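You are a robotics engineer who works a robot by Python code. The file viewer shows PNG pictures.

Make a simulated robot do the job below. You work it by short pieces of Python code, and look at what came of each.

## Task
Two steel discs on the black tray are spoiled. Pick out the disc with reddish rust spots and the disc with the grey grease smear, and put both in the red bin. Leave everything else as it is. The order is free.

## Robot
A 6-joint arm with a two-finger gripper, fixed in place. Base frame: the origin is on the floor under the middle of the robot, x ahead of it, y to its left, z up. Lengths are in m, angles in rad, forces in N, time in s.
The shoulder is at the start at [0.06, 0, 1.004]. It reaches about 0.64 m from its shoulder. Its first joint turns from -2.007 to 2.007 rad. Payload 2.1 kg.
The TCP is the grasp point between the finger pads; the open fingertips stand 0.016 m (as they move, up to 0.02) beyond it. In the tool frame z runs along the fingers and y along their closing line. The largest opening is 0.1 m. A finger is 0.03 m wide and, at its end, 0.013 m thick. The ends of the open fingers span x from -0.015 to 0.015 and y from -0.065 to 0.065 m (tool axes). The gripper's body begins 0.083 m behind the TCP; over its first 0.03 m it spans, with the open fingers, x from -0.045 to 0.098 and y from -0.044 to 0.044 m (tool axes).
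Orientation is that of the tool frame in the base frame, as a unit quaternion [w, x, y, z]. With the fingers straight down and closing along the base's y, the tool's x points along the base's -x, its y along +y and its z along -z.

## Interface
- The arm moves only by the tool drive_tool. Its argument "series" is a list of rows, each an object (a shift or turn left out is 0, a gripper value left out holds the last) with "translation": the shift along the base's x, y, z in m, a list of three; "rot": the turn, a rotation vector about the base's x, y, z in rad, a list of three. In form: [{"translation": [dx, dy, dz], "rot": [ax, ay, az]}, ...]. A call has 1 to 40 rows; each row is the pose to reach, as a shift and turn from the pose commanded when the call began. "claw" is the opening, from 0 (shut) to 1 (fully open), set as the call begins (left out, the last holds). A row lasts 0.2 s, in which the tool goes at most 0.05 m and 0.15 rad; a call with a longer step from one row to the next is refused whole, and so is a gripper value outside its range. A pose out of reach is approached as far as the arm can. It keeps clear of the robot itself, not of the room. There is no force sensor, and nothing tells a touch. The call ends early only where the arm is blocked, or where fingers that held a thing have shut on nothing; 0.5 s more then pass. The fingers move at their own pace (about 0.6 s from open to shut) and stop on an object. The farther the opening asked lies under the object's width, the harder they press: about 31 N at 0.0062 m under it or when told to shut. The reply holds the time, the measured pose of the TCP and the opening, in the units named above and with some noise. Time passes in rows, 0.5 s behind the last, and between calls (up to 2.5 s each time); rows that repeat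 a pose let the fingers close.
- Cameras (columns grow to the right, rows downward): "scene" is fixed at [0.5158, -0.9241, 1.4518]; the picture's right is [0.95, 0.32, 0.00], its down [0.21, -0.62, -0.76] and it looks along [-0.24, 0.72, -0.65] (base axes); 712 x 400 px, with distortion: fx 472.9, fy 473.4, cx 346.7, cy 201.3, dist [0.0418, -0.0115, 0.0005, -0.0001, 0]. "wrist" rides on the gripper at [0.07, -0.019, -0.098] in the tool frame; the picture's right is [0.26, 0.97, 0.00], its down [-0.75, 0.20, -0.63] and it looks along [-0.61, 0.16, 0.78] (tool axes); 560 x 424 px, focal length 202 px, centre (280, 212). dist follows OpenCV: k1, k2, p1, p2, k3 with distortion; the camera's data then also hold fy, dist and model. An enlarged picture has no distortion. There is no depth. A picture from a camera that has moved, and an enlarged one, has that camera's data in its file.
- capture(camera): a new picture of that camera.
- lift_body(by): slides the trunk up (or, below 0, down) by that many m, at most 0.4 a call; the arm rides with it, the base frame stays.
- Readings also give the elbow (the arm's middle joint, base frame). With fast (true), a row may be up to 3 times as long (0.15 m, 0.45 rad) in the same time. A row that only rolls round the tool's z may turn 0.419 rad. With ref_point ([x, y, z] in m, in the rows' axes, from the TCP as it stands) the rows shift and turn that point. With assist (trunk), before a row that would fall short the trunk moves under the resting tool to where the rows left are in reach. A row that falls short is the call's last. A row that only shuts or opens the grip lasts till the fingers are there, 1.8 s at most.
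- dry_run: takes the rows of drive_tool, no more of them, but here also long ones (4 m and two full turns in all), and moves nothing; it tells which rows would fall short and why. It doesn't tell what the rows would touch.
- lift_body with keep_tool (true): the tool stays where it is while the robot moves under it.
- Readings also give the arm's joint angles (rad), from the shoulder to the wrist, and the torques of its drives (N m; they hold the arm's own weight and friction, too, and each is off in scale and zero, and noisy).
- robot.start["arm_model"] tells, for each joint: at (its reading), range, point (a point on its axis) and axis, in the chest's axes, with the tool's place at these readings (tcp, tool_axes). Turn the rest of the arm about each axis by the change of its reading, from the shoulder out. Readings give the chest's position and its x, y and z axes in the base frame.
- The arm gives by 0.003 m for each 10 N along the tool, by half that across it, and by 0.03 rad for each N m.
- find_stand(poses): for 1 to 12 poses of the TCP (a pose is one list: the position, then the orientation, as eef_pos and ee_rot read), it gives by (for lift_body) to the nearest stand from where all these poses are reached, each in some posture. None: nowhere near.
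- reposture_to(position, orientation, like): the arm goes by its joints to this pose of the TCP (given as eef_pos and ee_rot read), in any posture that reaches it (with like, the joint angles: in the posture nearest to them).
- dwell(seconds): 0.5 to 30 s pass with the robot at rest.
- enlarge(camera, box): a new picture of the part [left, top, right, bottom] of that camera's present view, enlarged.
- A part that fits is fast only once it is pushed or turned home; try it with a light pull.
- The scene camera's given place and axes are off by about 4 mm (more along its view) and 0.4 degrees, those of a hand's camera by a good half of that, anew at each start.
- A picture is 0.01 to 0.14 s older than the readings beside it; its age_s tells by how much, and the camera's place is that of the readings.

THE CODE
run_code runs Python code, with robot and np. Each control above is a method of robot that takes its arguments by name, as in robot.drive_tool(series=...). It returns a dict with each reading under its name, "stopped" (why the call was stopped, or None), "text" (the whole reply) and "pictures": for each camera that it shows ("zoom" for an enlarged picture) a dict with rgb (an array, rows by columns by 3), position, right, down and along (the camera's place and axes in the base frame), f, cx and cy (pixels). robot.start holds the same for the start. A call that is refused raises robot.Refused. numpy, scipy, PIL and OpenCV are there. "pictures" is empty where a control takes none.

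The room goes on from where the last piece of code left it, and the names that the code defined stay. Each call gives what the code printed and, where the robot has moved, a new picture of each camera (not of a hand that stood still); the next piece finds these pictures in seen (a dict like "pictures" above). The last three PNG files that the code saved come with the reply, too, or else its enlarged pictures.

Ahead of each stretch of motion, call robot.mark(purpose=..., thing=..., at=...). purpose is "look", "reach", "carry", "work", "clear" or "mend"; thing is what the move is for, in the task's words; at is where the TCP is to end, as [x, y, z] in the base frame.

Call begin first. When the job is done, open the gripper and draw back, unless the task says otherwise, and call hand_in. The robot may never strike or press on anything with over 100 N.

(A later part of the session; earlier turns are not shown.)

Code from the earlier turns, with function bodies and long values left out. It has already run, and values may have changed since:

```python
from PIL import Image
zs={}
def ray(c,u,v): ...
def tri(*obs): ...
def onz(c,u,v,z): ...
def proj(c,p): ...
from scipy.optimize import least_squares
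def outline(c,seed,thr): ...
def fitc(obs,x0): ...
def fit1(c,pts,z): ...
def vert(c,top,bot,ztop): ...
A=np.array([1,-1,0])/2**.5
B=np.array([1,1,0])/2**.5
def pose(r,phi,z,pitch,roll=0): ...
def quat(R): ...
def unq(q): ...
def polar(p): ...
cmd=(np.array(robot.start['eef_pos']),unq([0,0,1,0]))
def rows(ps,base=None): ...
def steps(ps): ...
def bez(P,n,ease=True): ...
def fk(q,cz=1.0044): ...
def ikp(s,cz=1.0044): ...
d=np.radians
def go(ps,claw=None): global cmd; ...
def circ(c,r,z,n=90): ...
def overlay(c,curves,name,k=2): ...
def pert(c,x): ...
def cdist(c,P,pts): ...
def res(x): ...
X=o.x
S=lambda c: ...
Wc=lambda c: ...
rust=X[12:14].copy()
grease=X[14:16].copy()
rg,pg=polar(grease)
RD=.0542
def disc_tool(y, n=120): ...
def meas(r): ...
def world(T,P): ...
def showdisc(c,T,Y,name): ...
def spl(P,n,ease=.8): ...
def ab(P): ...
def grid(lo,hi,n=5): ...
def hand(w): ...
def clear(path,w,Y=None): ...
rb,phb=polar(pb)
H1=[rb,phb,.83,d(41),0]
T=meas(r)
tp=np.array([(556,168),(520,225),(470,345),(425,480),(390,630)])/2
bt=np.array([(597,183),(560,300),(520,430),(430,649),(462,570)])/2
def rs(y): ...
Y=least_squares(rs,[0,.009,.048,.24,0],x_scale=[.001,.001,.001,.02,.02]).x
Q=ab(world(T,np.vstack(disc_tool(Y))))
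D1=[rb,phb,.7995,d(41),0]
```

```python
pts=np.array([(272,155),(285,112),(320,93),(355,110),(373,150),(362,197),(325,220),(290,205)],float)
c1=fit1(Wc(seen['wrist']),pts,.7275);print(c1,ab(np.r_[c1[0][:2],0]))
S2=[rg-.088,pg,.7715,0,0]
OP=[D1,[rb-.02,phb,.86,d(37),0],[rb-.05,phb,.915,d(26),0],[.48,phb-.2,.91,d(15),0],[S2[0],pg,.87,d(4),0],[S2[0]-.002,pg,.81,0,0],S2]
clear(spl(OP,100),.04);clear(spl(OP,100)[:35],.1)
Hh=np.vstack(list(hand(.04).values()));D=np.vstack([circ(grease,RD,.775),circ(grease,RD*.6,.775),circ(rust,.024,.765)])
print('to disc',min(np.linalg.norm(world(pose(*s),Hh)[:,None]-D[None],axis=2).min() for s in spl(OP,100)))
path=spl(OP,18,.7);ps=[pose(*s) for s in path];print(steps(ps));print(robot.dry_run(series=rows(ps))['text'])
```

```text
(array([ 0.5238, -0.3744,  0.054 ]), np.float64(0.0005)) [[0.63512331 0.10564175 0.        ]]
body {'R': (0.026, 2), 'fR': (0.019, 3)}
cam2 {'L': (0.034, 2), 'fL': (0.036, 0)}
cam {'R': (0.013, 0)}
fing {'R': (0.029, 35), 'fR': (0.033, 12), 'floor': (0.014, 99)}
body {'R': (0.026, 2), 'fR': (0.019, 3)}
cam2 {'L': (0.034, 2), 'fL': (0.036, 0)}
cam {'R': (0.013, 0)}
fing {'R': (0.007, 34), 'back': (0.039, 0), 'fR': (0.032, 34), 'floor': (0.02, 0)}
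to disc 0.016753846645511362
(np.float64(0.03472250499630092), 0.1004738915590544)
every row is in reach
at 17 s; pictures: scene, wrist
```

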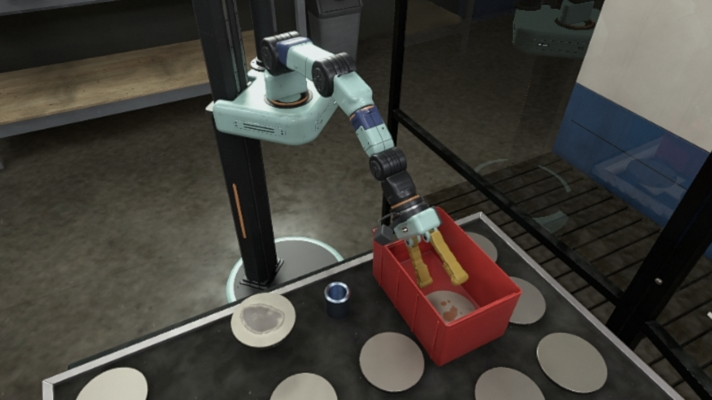

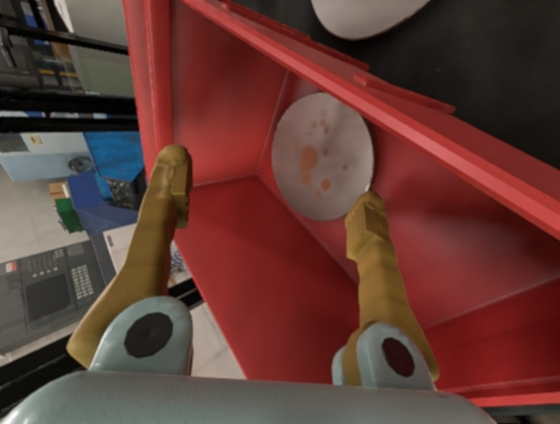

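```python
robot.mark(purpose='reach',thing='disc with the grey grease smear',at=pose(rg-.046,pg,.770,0)[0].tolist())
r=go(ps,claw=.4)
zs['q1']=robot.enlarge(camera='wrist',box=[200,70,400,240])['pictures']['zoom']
def model(c): return [(circ(c,X[16],X[17]),(0,255,0)),(circ(c,X[16],X[17]-X[18]),(255,255,0)),(circ(c,X[19],X[20],40),(0,255,255)),(circ(c,X[19],.752,40),(0,255,255))]
overlay(Wc(zs['q1']),model(grease),'o1.png')
```

```text
t: 21.5
eef_pos: [0.199, -0.4307, 0.7718]
ee_rot: [-0.108, 0.11, -0.698, 0.699]
grip_width: 0.04
joint angles: [1.257, 1.567, 0.0, 1.656, 0.007, -1.651, -1.573]
joint torques: [-0.3, -8.15, -0.39, -1.32, -0.05, -1.08, -0.03]
elbow: [0.1277, -0.21, 0.9726]
joints allow a turn about the tool's z of: [4.538, -1.396]
trunk travel left (down, up): [-0.639, 0.351]
chest position: [-0.0, -0.0001, 1.0044]
chest axes: [[1.0, 0.0, 0.0001], [0.0, 1.0, 0.0], [-0.0001, 0.0, 1.0]]
err [0.     0.0001 0.0003] [-0.0018  0.0026 -0.0025]
at 21 s; pictures: scene, wrist, o1.png
```

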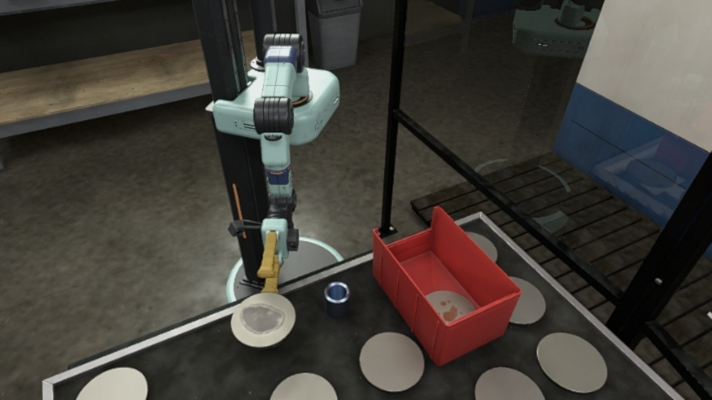

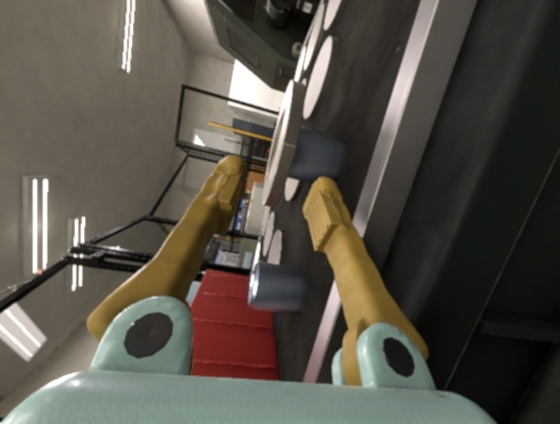

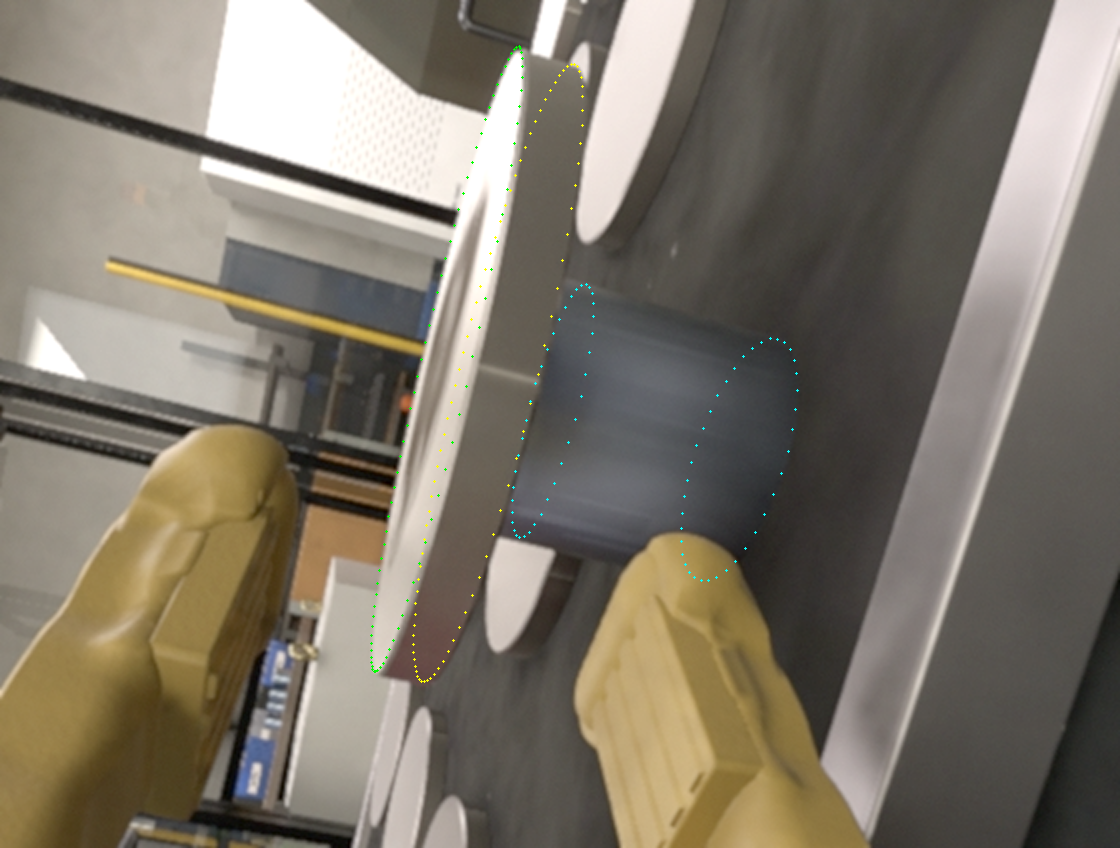

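```python
G2=[rg-.046,pg,.770,0,0]
r=go([pose(*s) for s in bez([S2,[S2[0]+.015,pg,.770,0,0],G2],4)])
r=go([cmd],claw=0)
assert .006<r['grip_width']<.013
pb2=A*.592+B*.102;rb2,phb2=polar(pb2)
robot.mark(purpose='carry',thing='disc with the grey grease smear',at=[pb2[0],pb2[1],.808])
L2=[G2[0],pg,.80,0,0]
r=go([pose(*s) for s in bez([G2,L2],4)])
T=meas(r);Y=np.array([0,.0065,.046,.18,0])
zs['q2']=robot.enlarge(camera='wrist',box=[200,70,400,260])['pictures']['zoom']
showdisc(Wc(zs['q2']),T,Y,'o1.png')
```

```text
t: 22.6
eef_pos: [0.2113, -0.4701, 0.7707]
ee_rot: [-0.108, 0.11, -0.698, 0.699]
grip_width: 0.04
joint angles: [1.258, 1.606, 0.0, 1.4, 0.003, -1.433, -1.574]
joint torques: [-0.37, -8.74, -0.34, -1.81, -0.04, -1.12, 0.0]
elbow: [0.1259, -0.2053, 0.966]
joints allow a turn about the tool's z of: [4.538, -1.396]
trunk travel left (down, up): [-0.639, 0.351]
chest position: [0.0001, -0.0002, 1.0044]
chest axes: [[1.0, 0.0, 0.0], [0.0, 1.0, 0.0001], [0.0, -0.0001, 1.0]]
err [-0.0006  0.0007  0.0007] [-0.0018  0.0026 -0.0025]
t: 23.3
eef_pos: [0.2113, -0.4719, 0.7691]
ee_rot: [0.108, -0.111, 0.699, -0.699]
grip_width: 0.01
joint angles: [1.26, 1.607, 0.0, 1.398, 0.003, -1.433, -1.574]
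joint torques: [-0.49, -9.14, -0.22, -2.93, -0.02, -1.58, -0.02]
elbow: [0.1275, -0.2063, 0.9679]
joints allow a turn about the tool's z of: [4.538, -1.396]
trunk travel left (down, up): [-0.639, 0.351]
chest position: [-0.0, -0.0013, 1.0043]
chest axes: [[1.0, 0.0, -0.0001], [0.0, 1.0, 0.0004], [0.0001, -0.0004, 1.0]]
err [-0.0006 -0.0011 -0.0009] [-0.0007  0.0042 -0.0013]
t: 24.7
eef_pos: [0.2124, -0.4717, 0.7994]
ee_rot: [0.107, -0.111, 0.703, -0.695]
grip_width: 0.0103
joint angles: [1.255, 1.459, 0.0, 1.557, 0.007, -1.435, -1.576]
joint torques: [-0.7, -12.28, -0.3, -4.39, 0.01, -3.08, -0.04]
elbow: [0.1263, -0.2095, 1.0001]
joints allow a turn about the tool's z of: [4.538, -1.396]
trunk travel left (down, up): [-0.639, 0.351]
chest position: [0.0014, -0.0011, 1.004]
chest axes: [[1.0, 0.0, -0.0005], [0.0, 1.0, 0.0015], [0.0005, -0.0015, 1.0]]
err [ 0.0005 -0.0009 -0.0006] [ 0.0103  0.0073 -0.0027]
at 25 s; pictures: scene, wrist, o1.png
```

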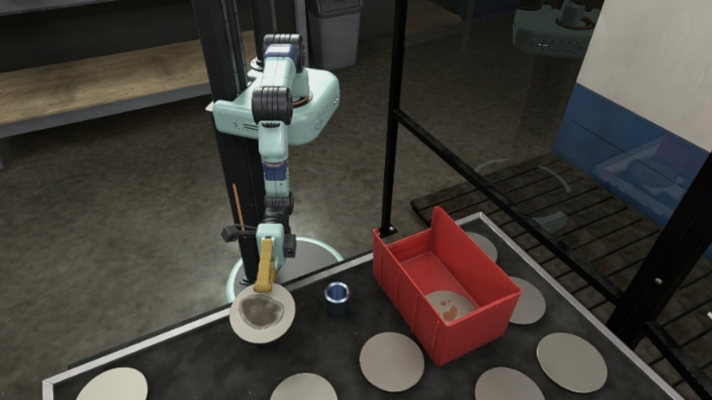

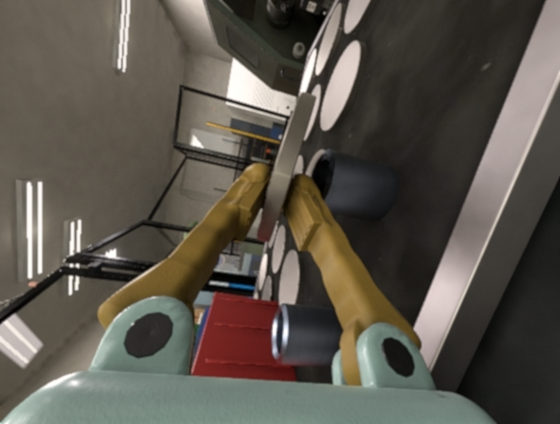

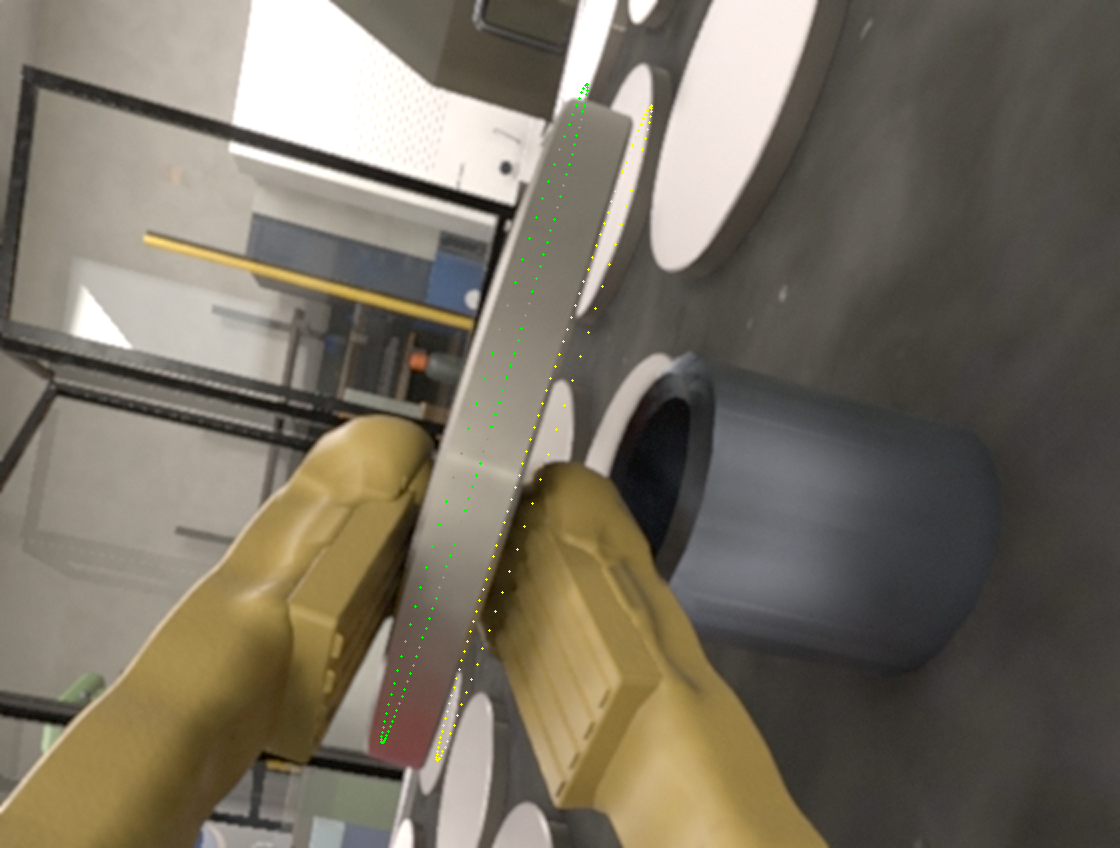

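```python
pb2=A*.597+B*.101;rb2,phb2=polar(pb2)
Y=np.array([-.002,.008,.045,.21,0])
H2=[rb2,phb2,.83,d(41),0]
CP=[L2,[L2[0]-.005,pg+.02,.85,0,0],[.475,pg+.17,.895,0,0],[.47,phb2-.22,.90,d(2),0],[.48,phb2-.02,.90,d(5),0],[.515,phb2,.892,d(14),0],[rb2-.005,phb2,.868,d(33),0],H2]
clear(spl(CP,100),.01,Y)
ps=[pose(*s) for s in spl(CP,30)];print(steps(ps));t=robot.dry_run(series=rows(ps))['text'];print(t)
```

```text
body {'R': (0.029, 99), 'fR': (0.031, 99)}
cam2 {}
cam {}
fing {'R': (0.027, 51), 'fR': (0.027, 52)}
disc {'R': (0.011, 81), 'L': (0.013, 99), 'back': (0.034, 85), 'floor': (0.03, 99)}
(np.float64(0.020363809543613408), 0.0829822975927882)
every row is in reach
at 25 s; pictures: scene, wrist
```

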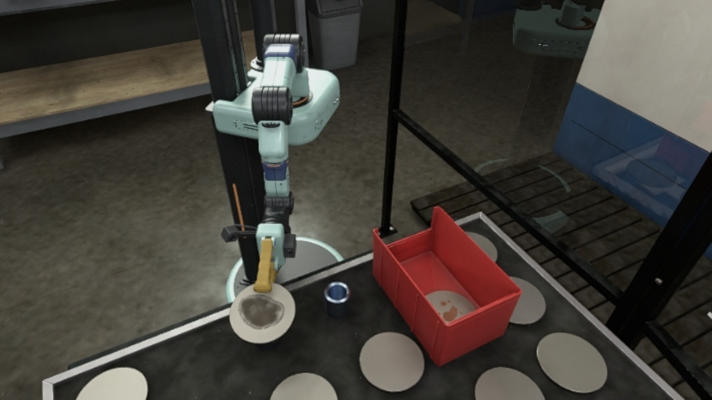

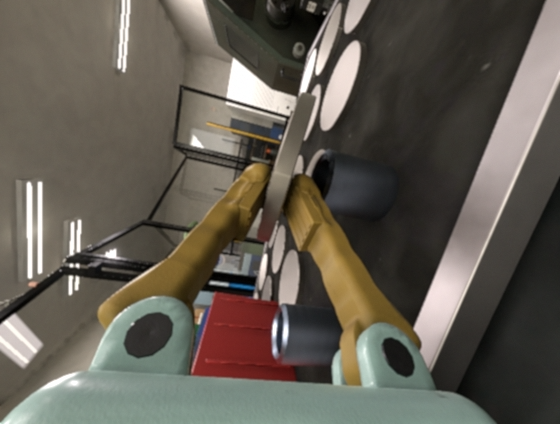

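```python
r=go(ps);T=meas(r)
zs['h2']=robot.enlarge(camera='wrist',box=[170,40,450,300])['pictures']['zoom']
showdisc(Wc(zs['h2']),T,Y,'o1.png')
Q=ab(world(T,np.vstack(disc_tool(Y))));print(Q.min(0),Q.max(0))
```

```text
t: 31.9
eef_pos: [0.4943, -0.3512, 0.8303]
ee_rot: [0.179, -0.393, 0.821, -0.374]
grip_width: 0.0103
joint angles: [0.682, 1.131, 0.0, 1.07, 0.045, 0.084, -1.62]
joint torques: [-0.56, -14.33, -0.27, -6.35, -0.08, -2.21, 0.02]
elbow: [0.2201, -0.1318, 1.0696]
joints allow a turn about the tool's z of: [4.712, -1.571]
trunk travel left (down, up): [-0.639, 0.351]
chest position: [0.0009, -0.0005, 1.0032]
chest axes: [[1.0, 0.0, -0.0013], [0.0, 1.0, 0.0009], [0.0013, -0.0009, 1.0]]
err [ 0.0007 -0.0005  0.0003] [0.0002 0.0003 0.0023]
[0.58949723 0.05184896 0.74856369] [0.66285773 0.16065482 0.84089661]
at 32 s; pictures: scene, wrist, o1.png
```

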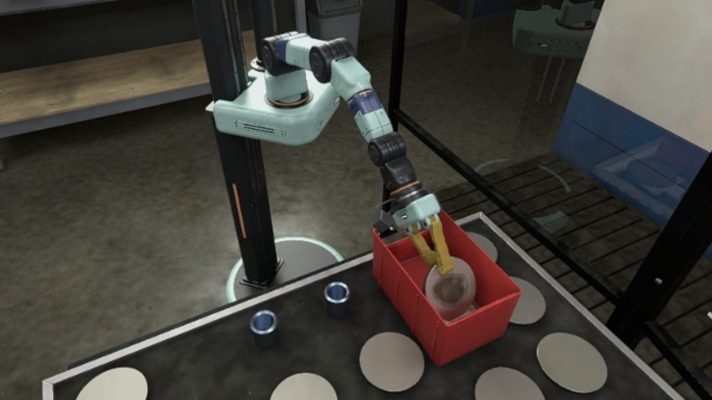

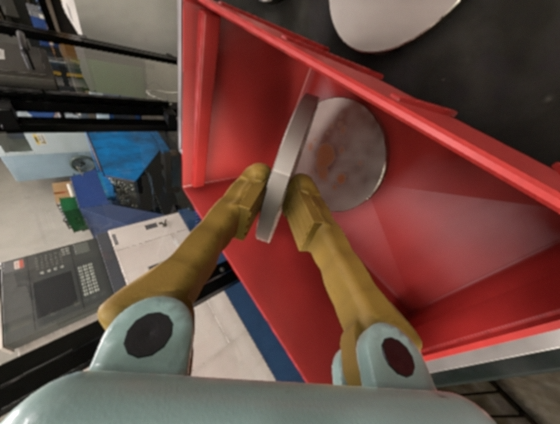

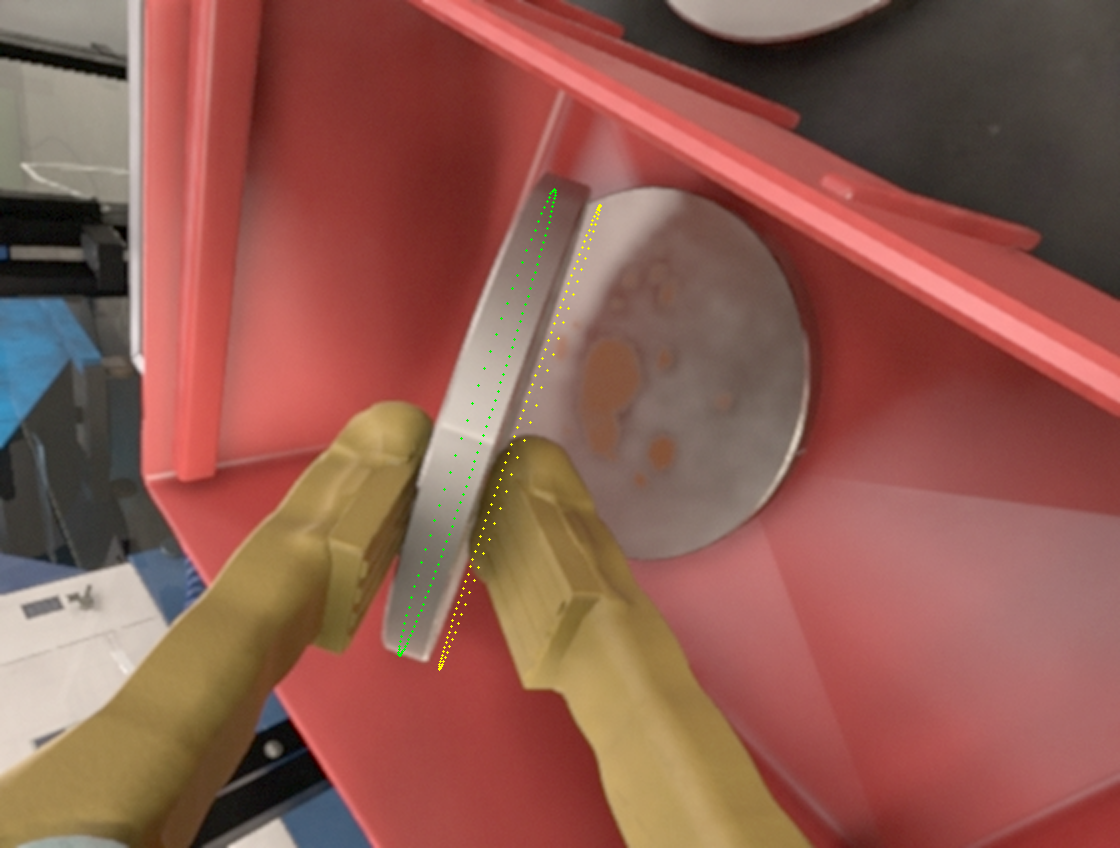

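```python
D2=[rb2,phb2,.808,d(41),0]
r=go([pose(*s) for s in bez([H2,D2],4)])
E=[rb2-.085,phb2,.96,d(41),0]
robot.mark(purpose='clear',thing='disc with the grey grease smear',at=pose(*E)[0].tolist())
r=go([cmd],claw=1)
zs['d2s']=robot.enlarge(camera='scene',box=[360,170,540,372])['pictures']['zoom']
zs['d2w']=robot.enlarge(camera='wrist',box=[220,60,430,260])['pictures']['zoom']
```

```text
t: 33.2
eef_pos: [0.494, -0.3509, 0.8105]
ee_rot: [0.179, -0.392, 0.82, -0.377]
grip_width: 0.0103
joint angles: [0.682, 1.196, 0.0, 1.051, 0.079, 0.033, -1.653]
joint torques: [-0.72, -12.42, -0.29, -4.81, 0.03, -1.66, -0.04]
elbow: [0.2255, -0.1344, 1.0533]
joints allow a turn about the tool's z of: [4.887, -1.745]
trunk travel left (down, up): [-0.639, 0.351]
chest position: [0.0003, -0.0004, 1.0039]
chest axes: [[1.0, 0.0, -0.0005], [0.0, 1.0, 0.0004], [0.0005, -0.0004, 1.0]]
err [ 0.0004 -0.0002  0.0025] [-0.0051 -0.0032  0.0003]
t: 34.7
eef_pos: [0.4946, -0.3513, 0.8098]
ee_rot: [0.179, -0.392, 0.821, -0.374]
grip_width: 0.1001
joint angles: [0.682, 1.204, 0.0, 1.03, 0.075, 0.054, -1.649]
joint torques: [-0.42, -11.33, -0.15, -4.99, -0.02, -1.43, 0.01]
elbow: [0.2255, -0.1354, 1.0539]
joints allow a turn about the tool's z of: [4.887, -1.745]
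trunk travel left (down, up): [-0.639, 0.351]
chest position: [0.0003, -0.0003, 1.0038]
chest axes: [[1.0, 0.0, -0.0005], [0.0, 1.0, 0.0003], [0.0005, -0.0003, 1.0]]
err [ 0.001  -0.0006  0.0018] [ 0.0005 -0.0005  0.0006]
at 35 s; pictures: scene, wrist, 063_zoom.png, 064_zoom.png
```

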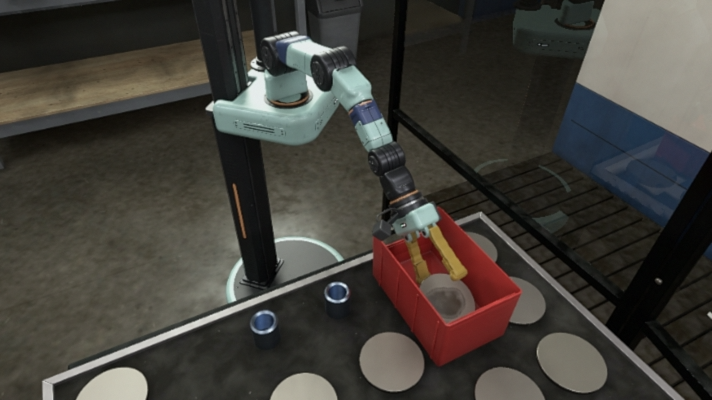

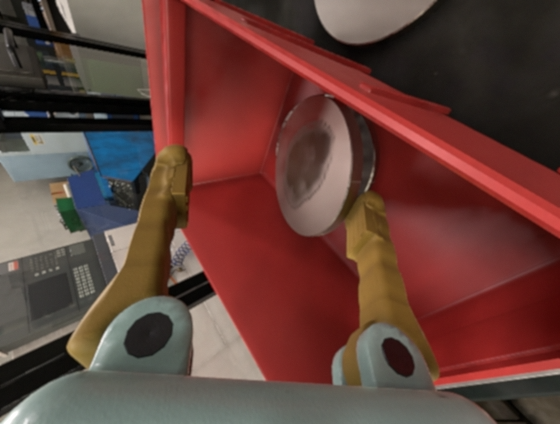

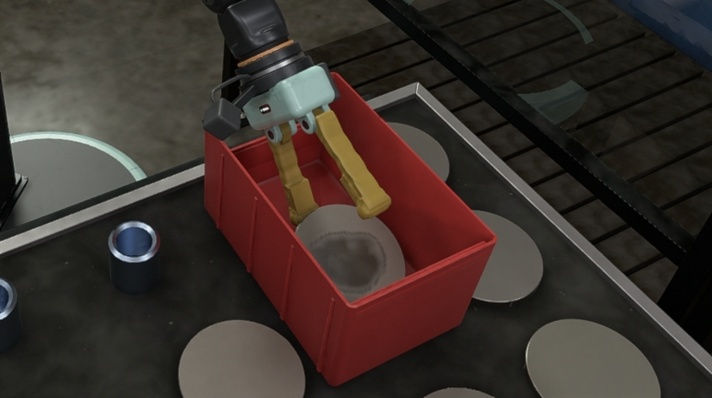

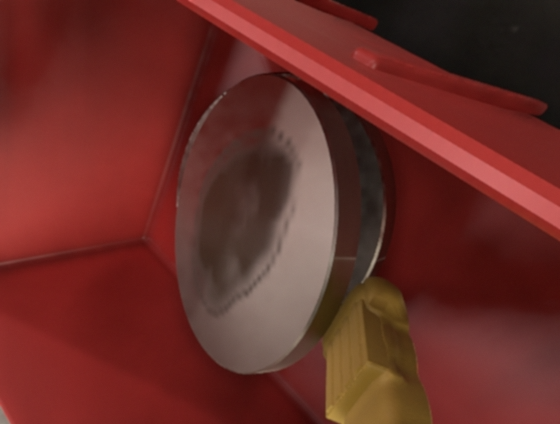

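```python
K=[rb2-.024,phb2,.802,d(41),0]
p1=bez([D2,[rb2-.006,phb2,.799,d(41),0],K],7)
p2=bez([K,[K[0]-.004,phb2,.88,d(41),0],E],9)
clear(p1+p2,.1)
ps=[pose(*s) for s in p1+p2];print(steps(ps));t=robot.dry_run(series=rows(ps))['text'];print(t)
print(ikp(K),ikp(E))
```

```text
body {'R': (0.023, 6), 'lip': (0.038, 5), 'fR': (0.015, 6)}
cam2 {'L': (0.036, 0), 'fL': (0.03, 6)}
cam {'R': (0.014, 3), 'fR': (0.032, 6)}
fing {'R': (0.033, 7), 'lip': (0.021, 6), 'fR': (0.025, 7), 'floor': (0.021, 3)}
(np.float64(0.024031385884377515), 2.6766507790745728e-16)
every row is in reach
(array([ 0.68 ,  1.111,  0.   ,  1.287,  0.   , -0.111, -1.571]), 0.0) (array([ 0.68 ,  0.445,  0.   ,  1.7  ,  0.   ,  0.141, -1.571]), 0.0)
at 35 s; pictures: scene, wrist
```

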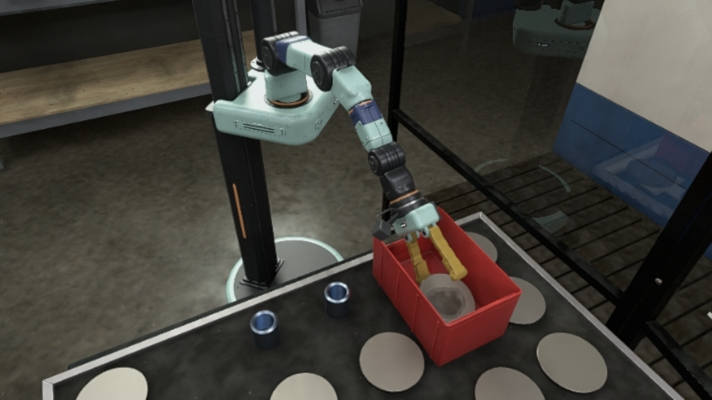

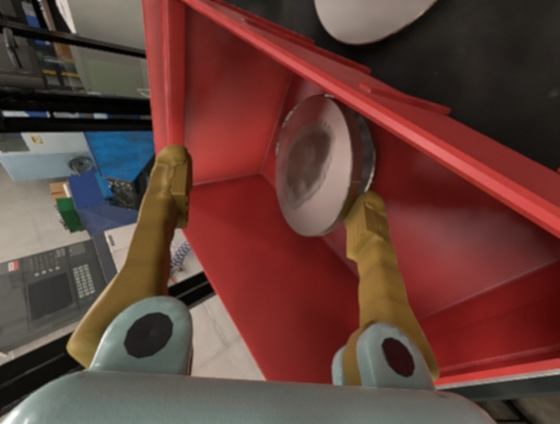

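```python
r=go([pose(*s) for s in p1])
zs['d3w']=robot.enlarge(camera='wrist',box=[200,60,430,260])['pictures']['zoom']
```

```text
t: 36.8
eef_pos: [0.4757, -0.3342, 0.8028]
ee_rot: [0.179, -0.393, 0.821, -0.373]
grip_width: 0.0994
joint angles: [0.681, 1.107, 0.0, 1.29, -0.031, -0.108, -1.541]
joint torques: [-0.46, -9.09, -0.34, -3.31, -0.05, -0.84, -0.01]
elbow: [0.2216, -0.1347, 1.0774]
joints allow a turn about the tool's z of: [4.712, -1.571]
trunk travel left (down, up): [-0.639, 0.351]
chest position: [-0.0001, 0.0, 1.0039]
chest axes: [[1.0, 0.0, 0.0], [0.0, 1.0, 0.0], [0.0, 0.0, 1.0]]
err [0.0008 0.0014 0.0008] [0.0018 0.0011 0.0026]
at 37 s; pictures: scene, wrist, 069_zoom.png
```

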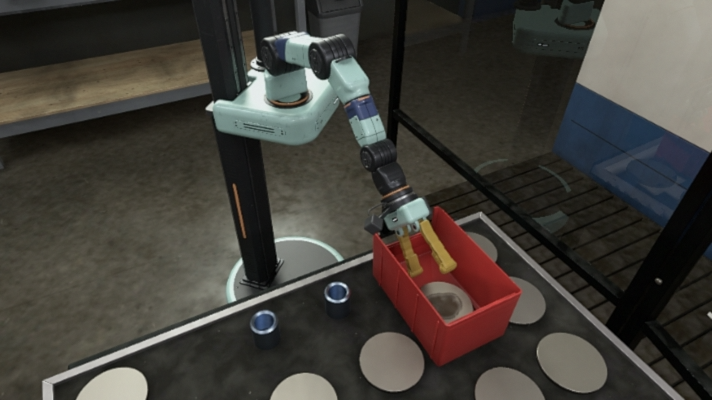

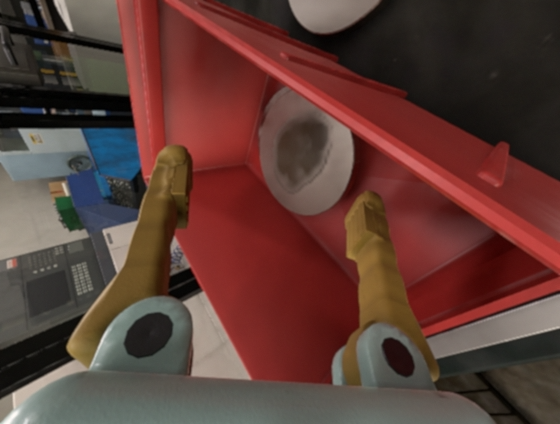

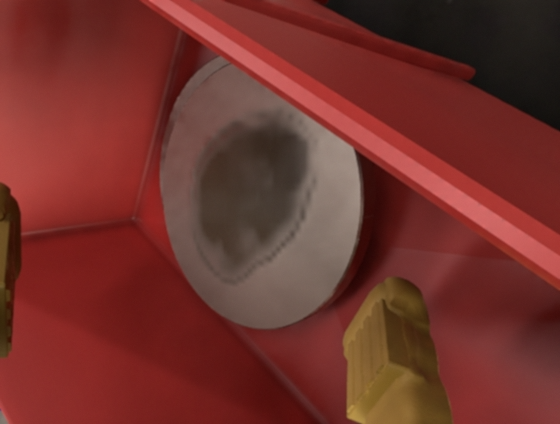

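```python
E=[E[0],phb2,.96,d(28),0]
p2=bez([K,[K[0]-.004,phb2,.88,d(34),0],E],8);clear(p2,.1)
r=go([pose(*s) for s in p2])
now=robot.capture(camera='scene')['pictures']['scene']['rgb'];st=robot.start['pictures']['scene']['rgb']
Image.fromarray(((now.astype(int)+st)//2).astype(np.uint8)[180:]).resize((1424,440),Image.BICUBIC).save('blend.png')
Image.fromarray(robot.enlarge(camera='scene',box=[230,190,560,390])['pictures']['zoom']['rgb']).save('end.png')
```

```text
body {'R': (0.023, 0), 'fR': (0.015, 0)}
cam2 {'fL': (0.033, 0)}
cam {'R': (0.026, 0), 'fR': (0.039, 0)}
fing {'R': (0.033, 0), 'lip': (0.027, 0), 'fR': (0.025, 0), 'floor': (0.034, 0)}
t: 38.9
eef_pos: [0.4286, -0.2982, 0.9599]
ee_rot: [0.22, -0.37, 0.774, -0.465]
grip_width: 0.0994
joint angles: [0.679, 0.436, 0.0, 1.95, 0.007, -0.325, -1.581]
joint torques: [-0.59, -6.49, -0.28, -3.51, -0.06, -0.98, 0.01]
elbow: [0.1517, -0.0722, 1.1899]
joints allow a turn about the tool's z of: [4.538, -1.396]
trunk travel left (down, up): [-0.639, 0.351]
chest position: [-0.0, 0.0, 1.0039]
chest axes: [[1.0, 0.0, -0.0001], [0.0, 1.0, 0.0], [0.0001, 0.0, 1.0]]
err [ 0.0011 -0.0009 -0.0001] [-0.0016  0.0036 -0.0009]
at 39 s; pictures: scene, wrist, blend.png, end.png
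```

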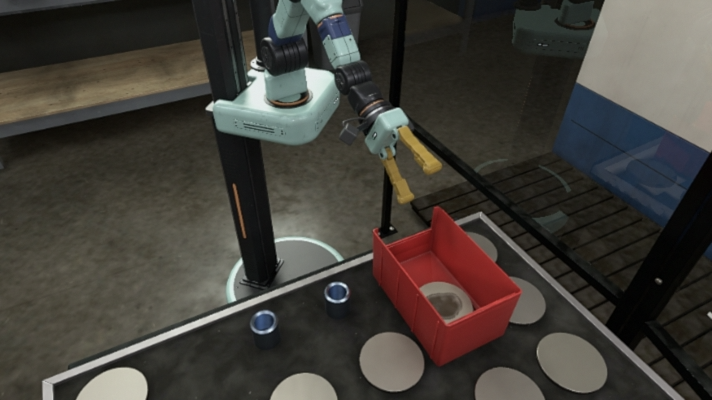

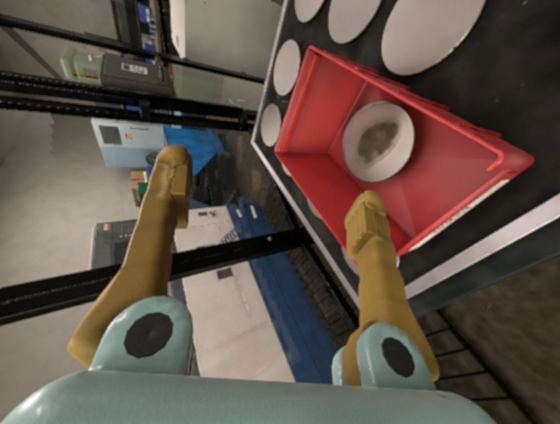

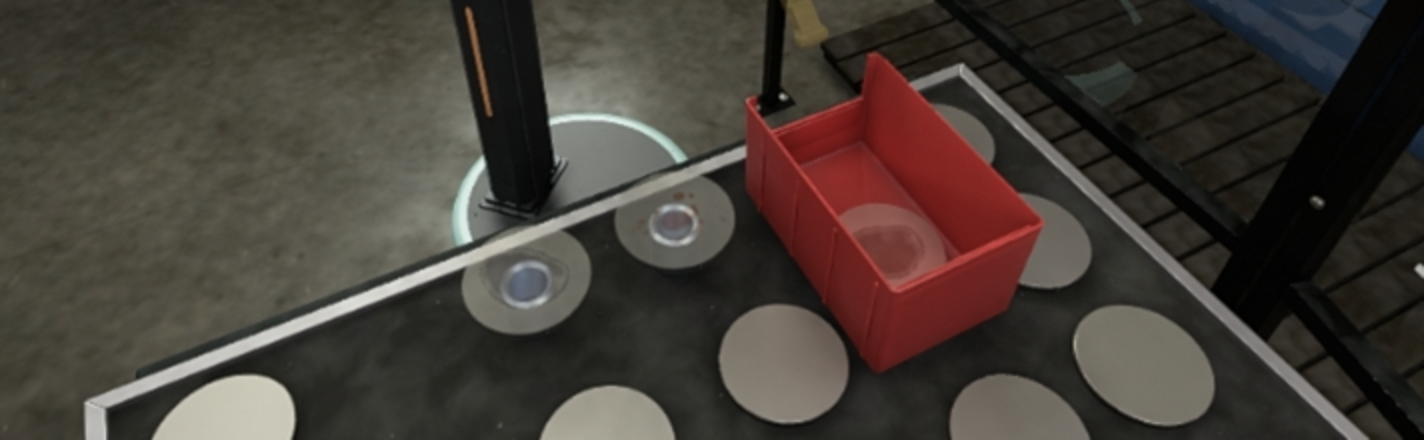

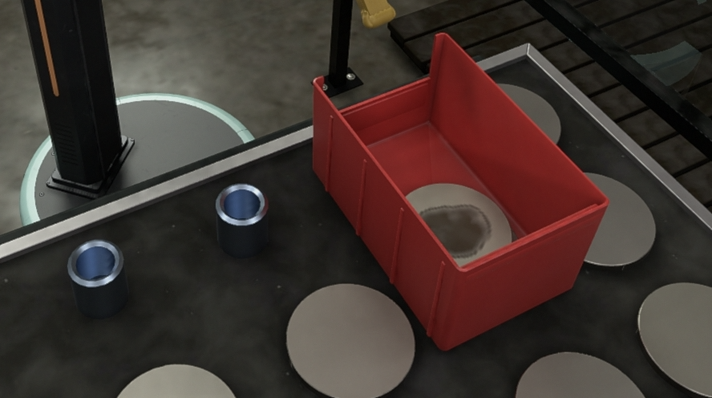

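Request:
hand_in()

```text
Handed in.
```

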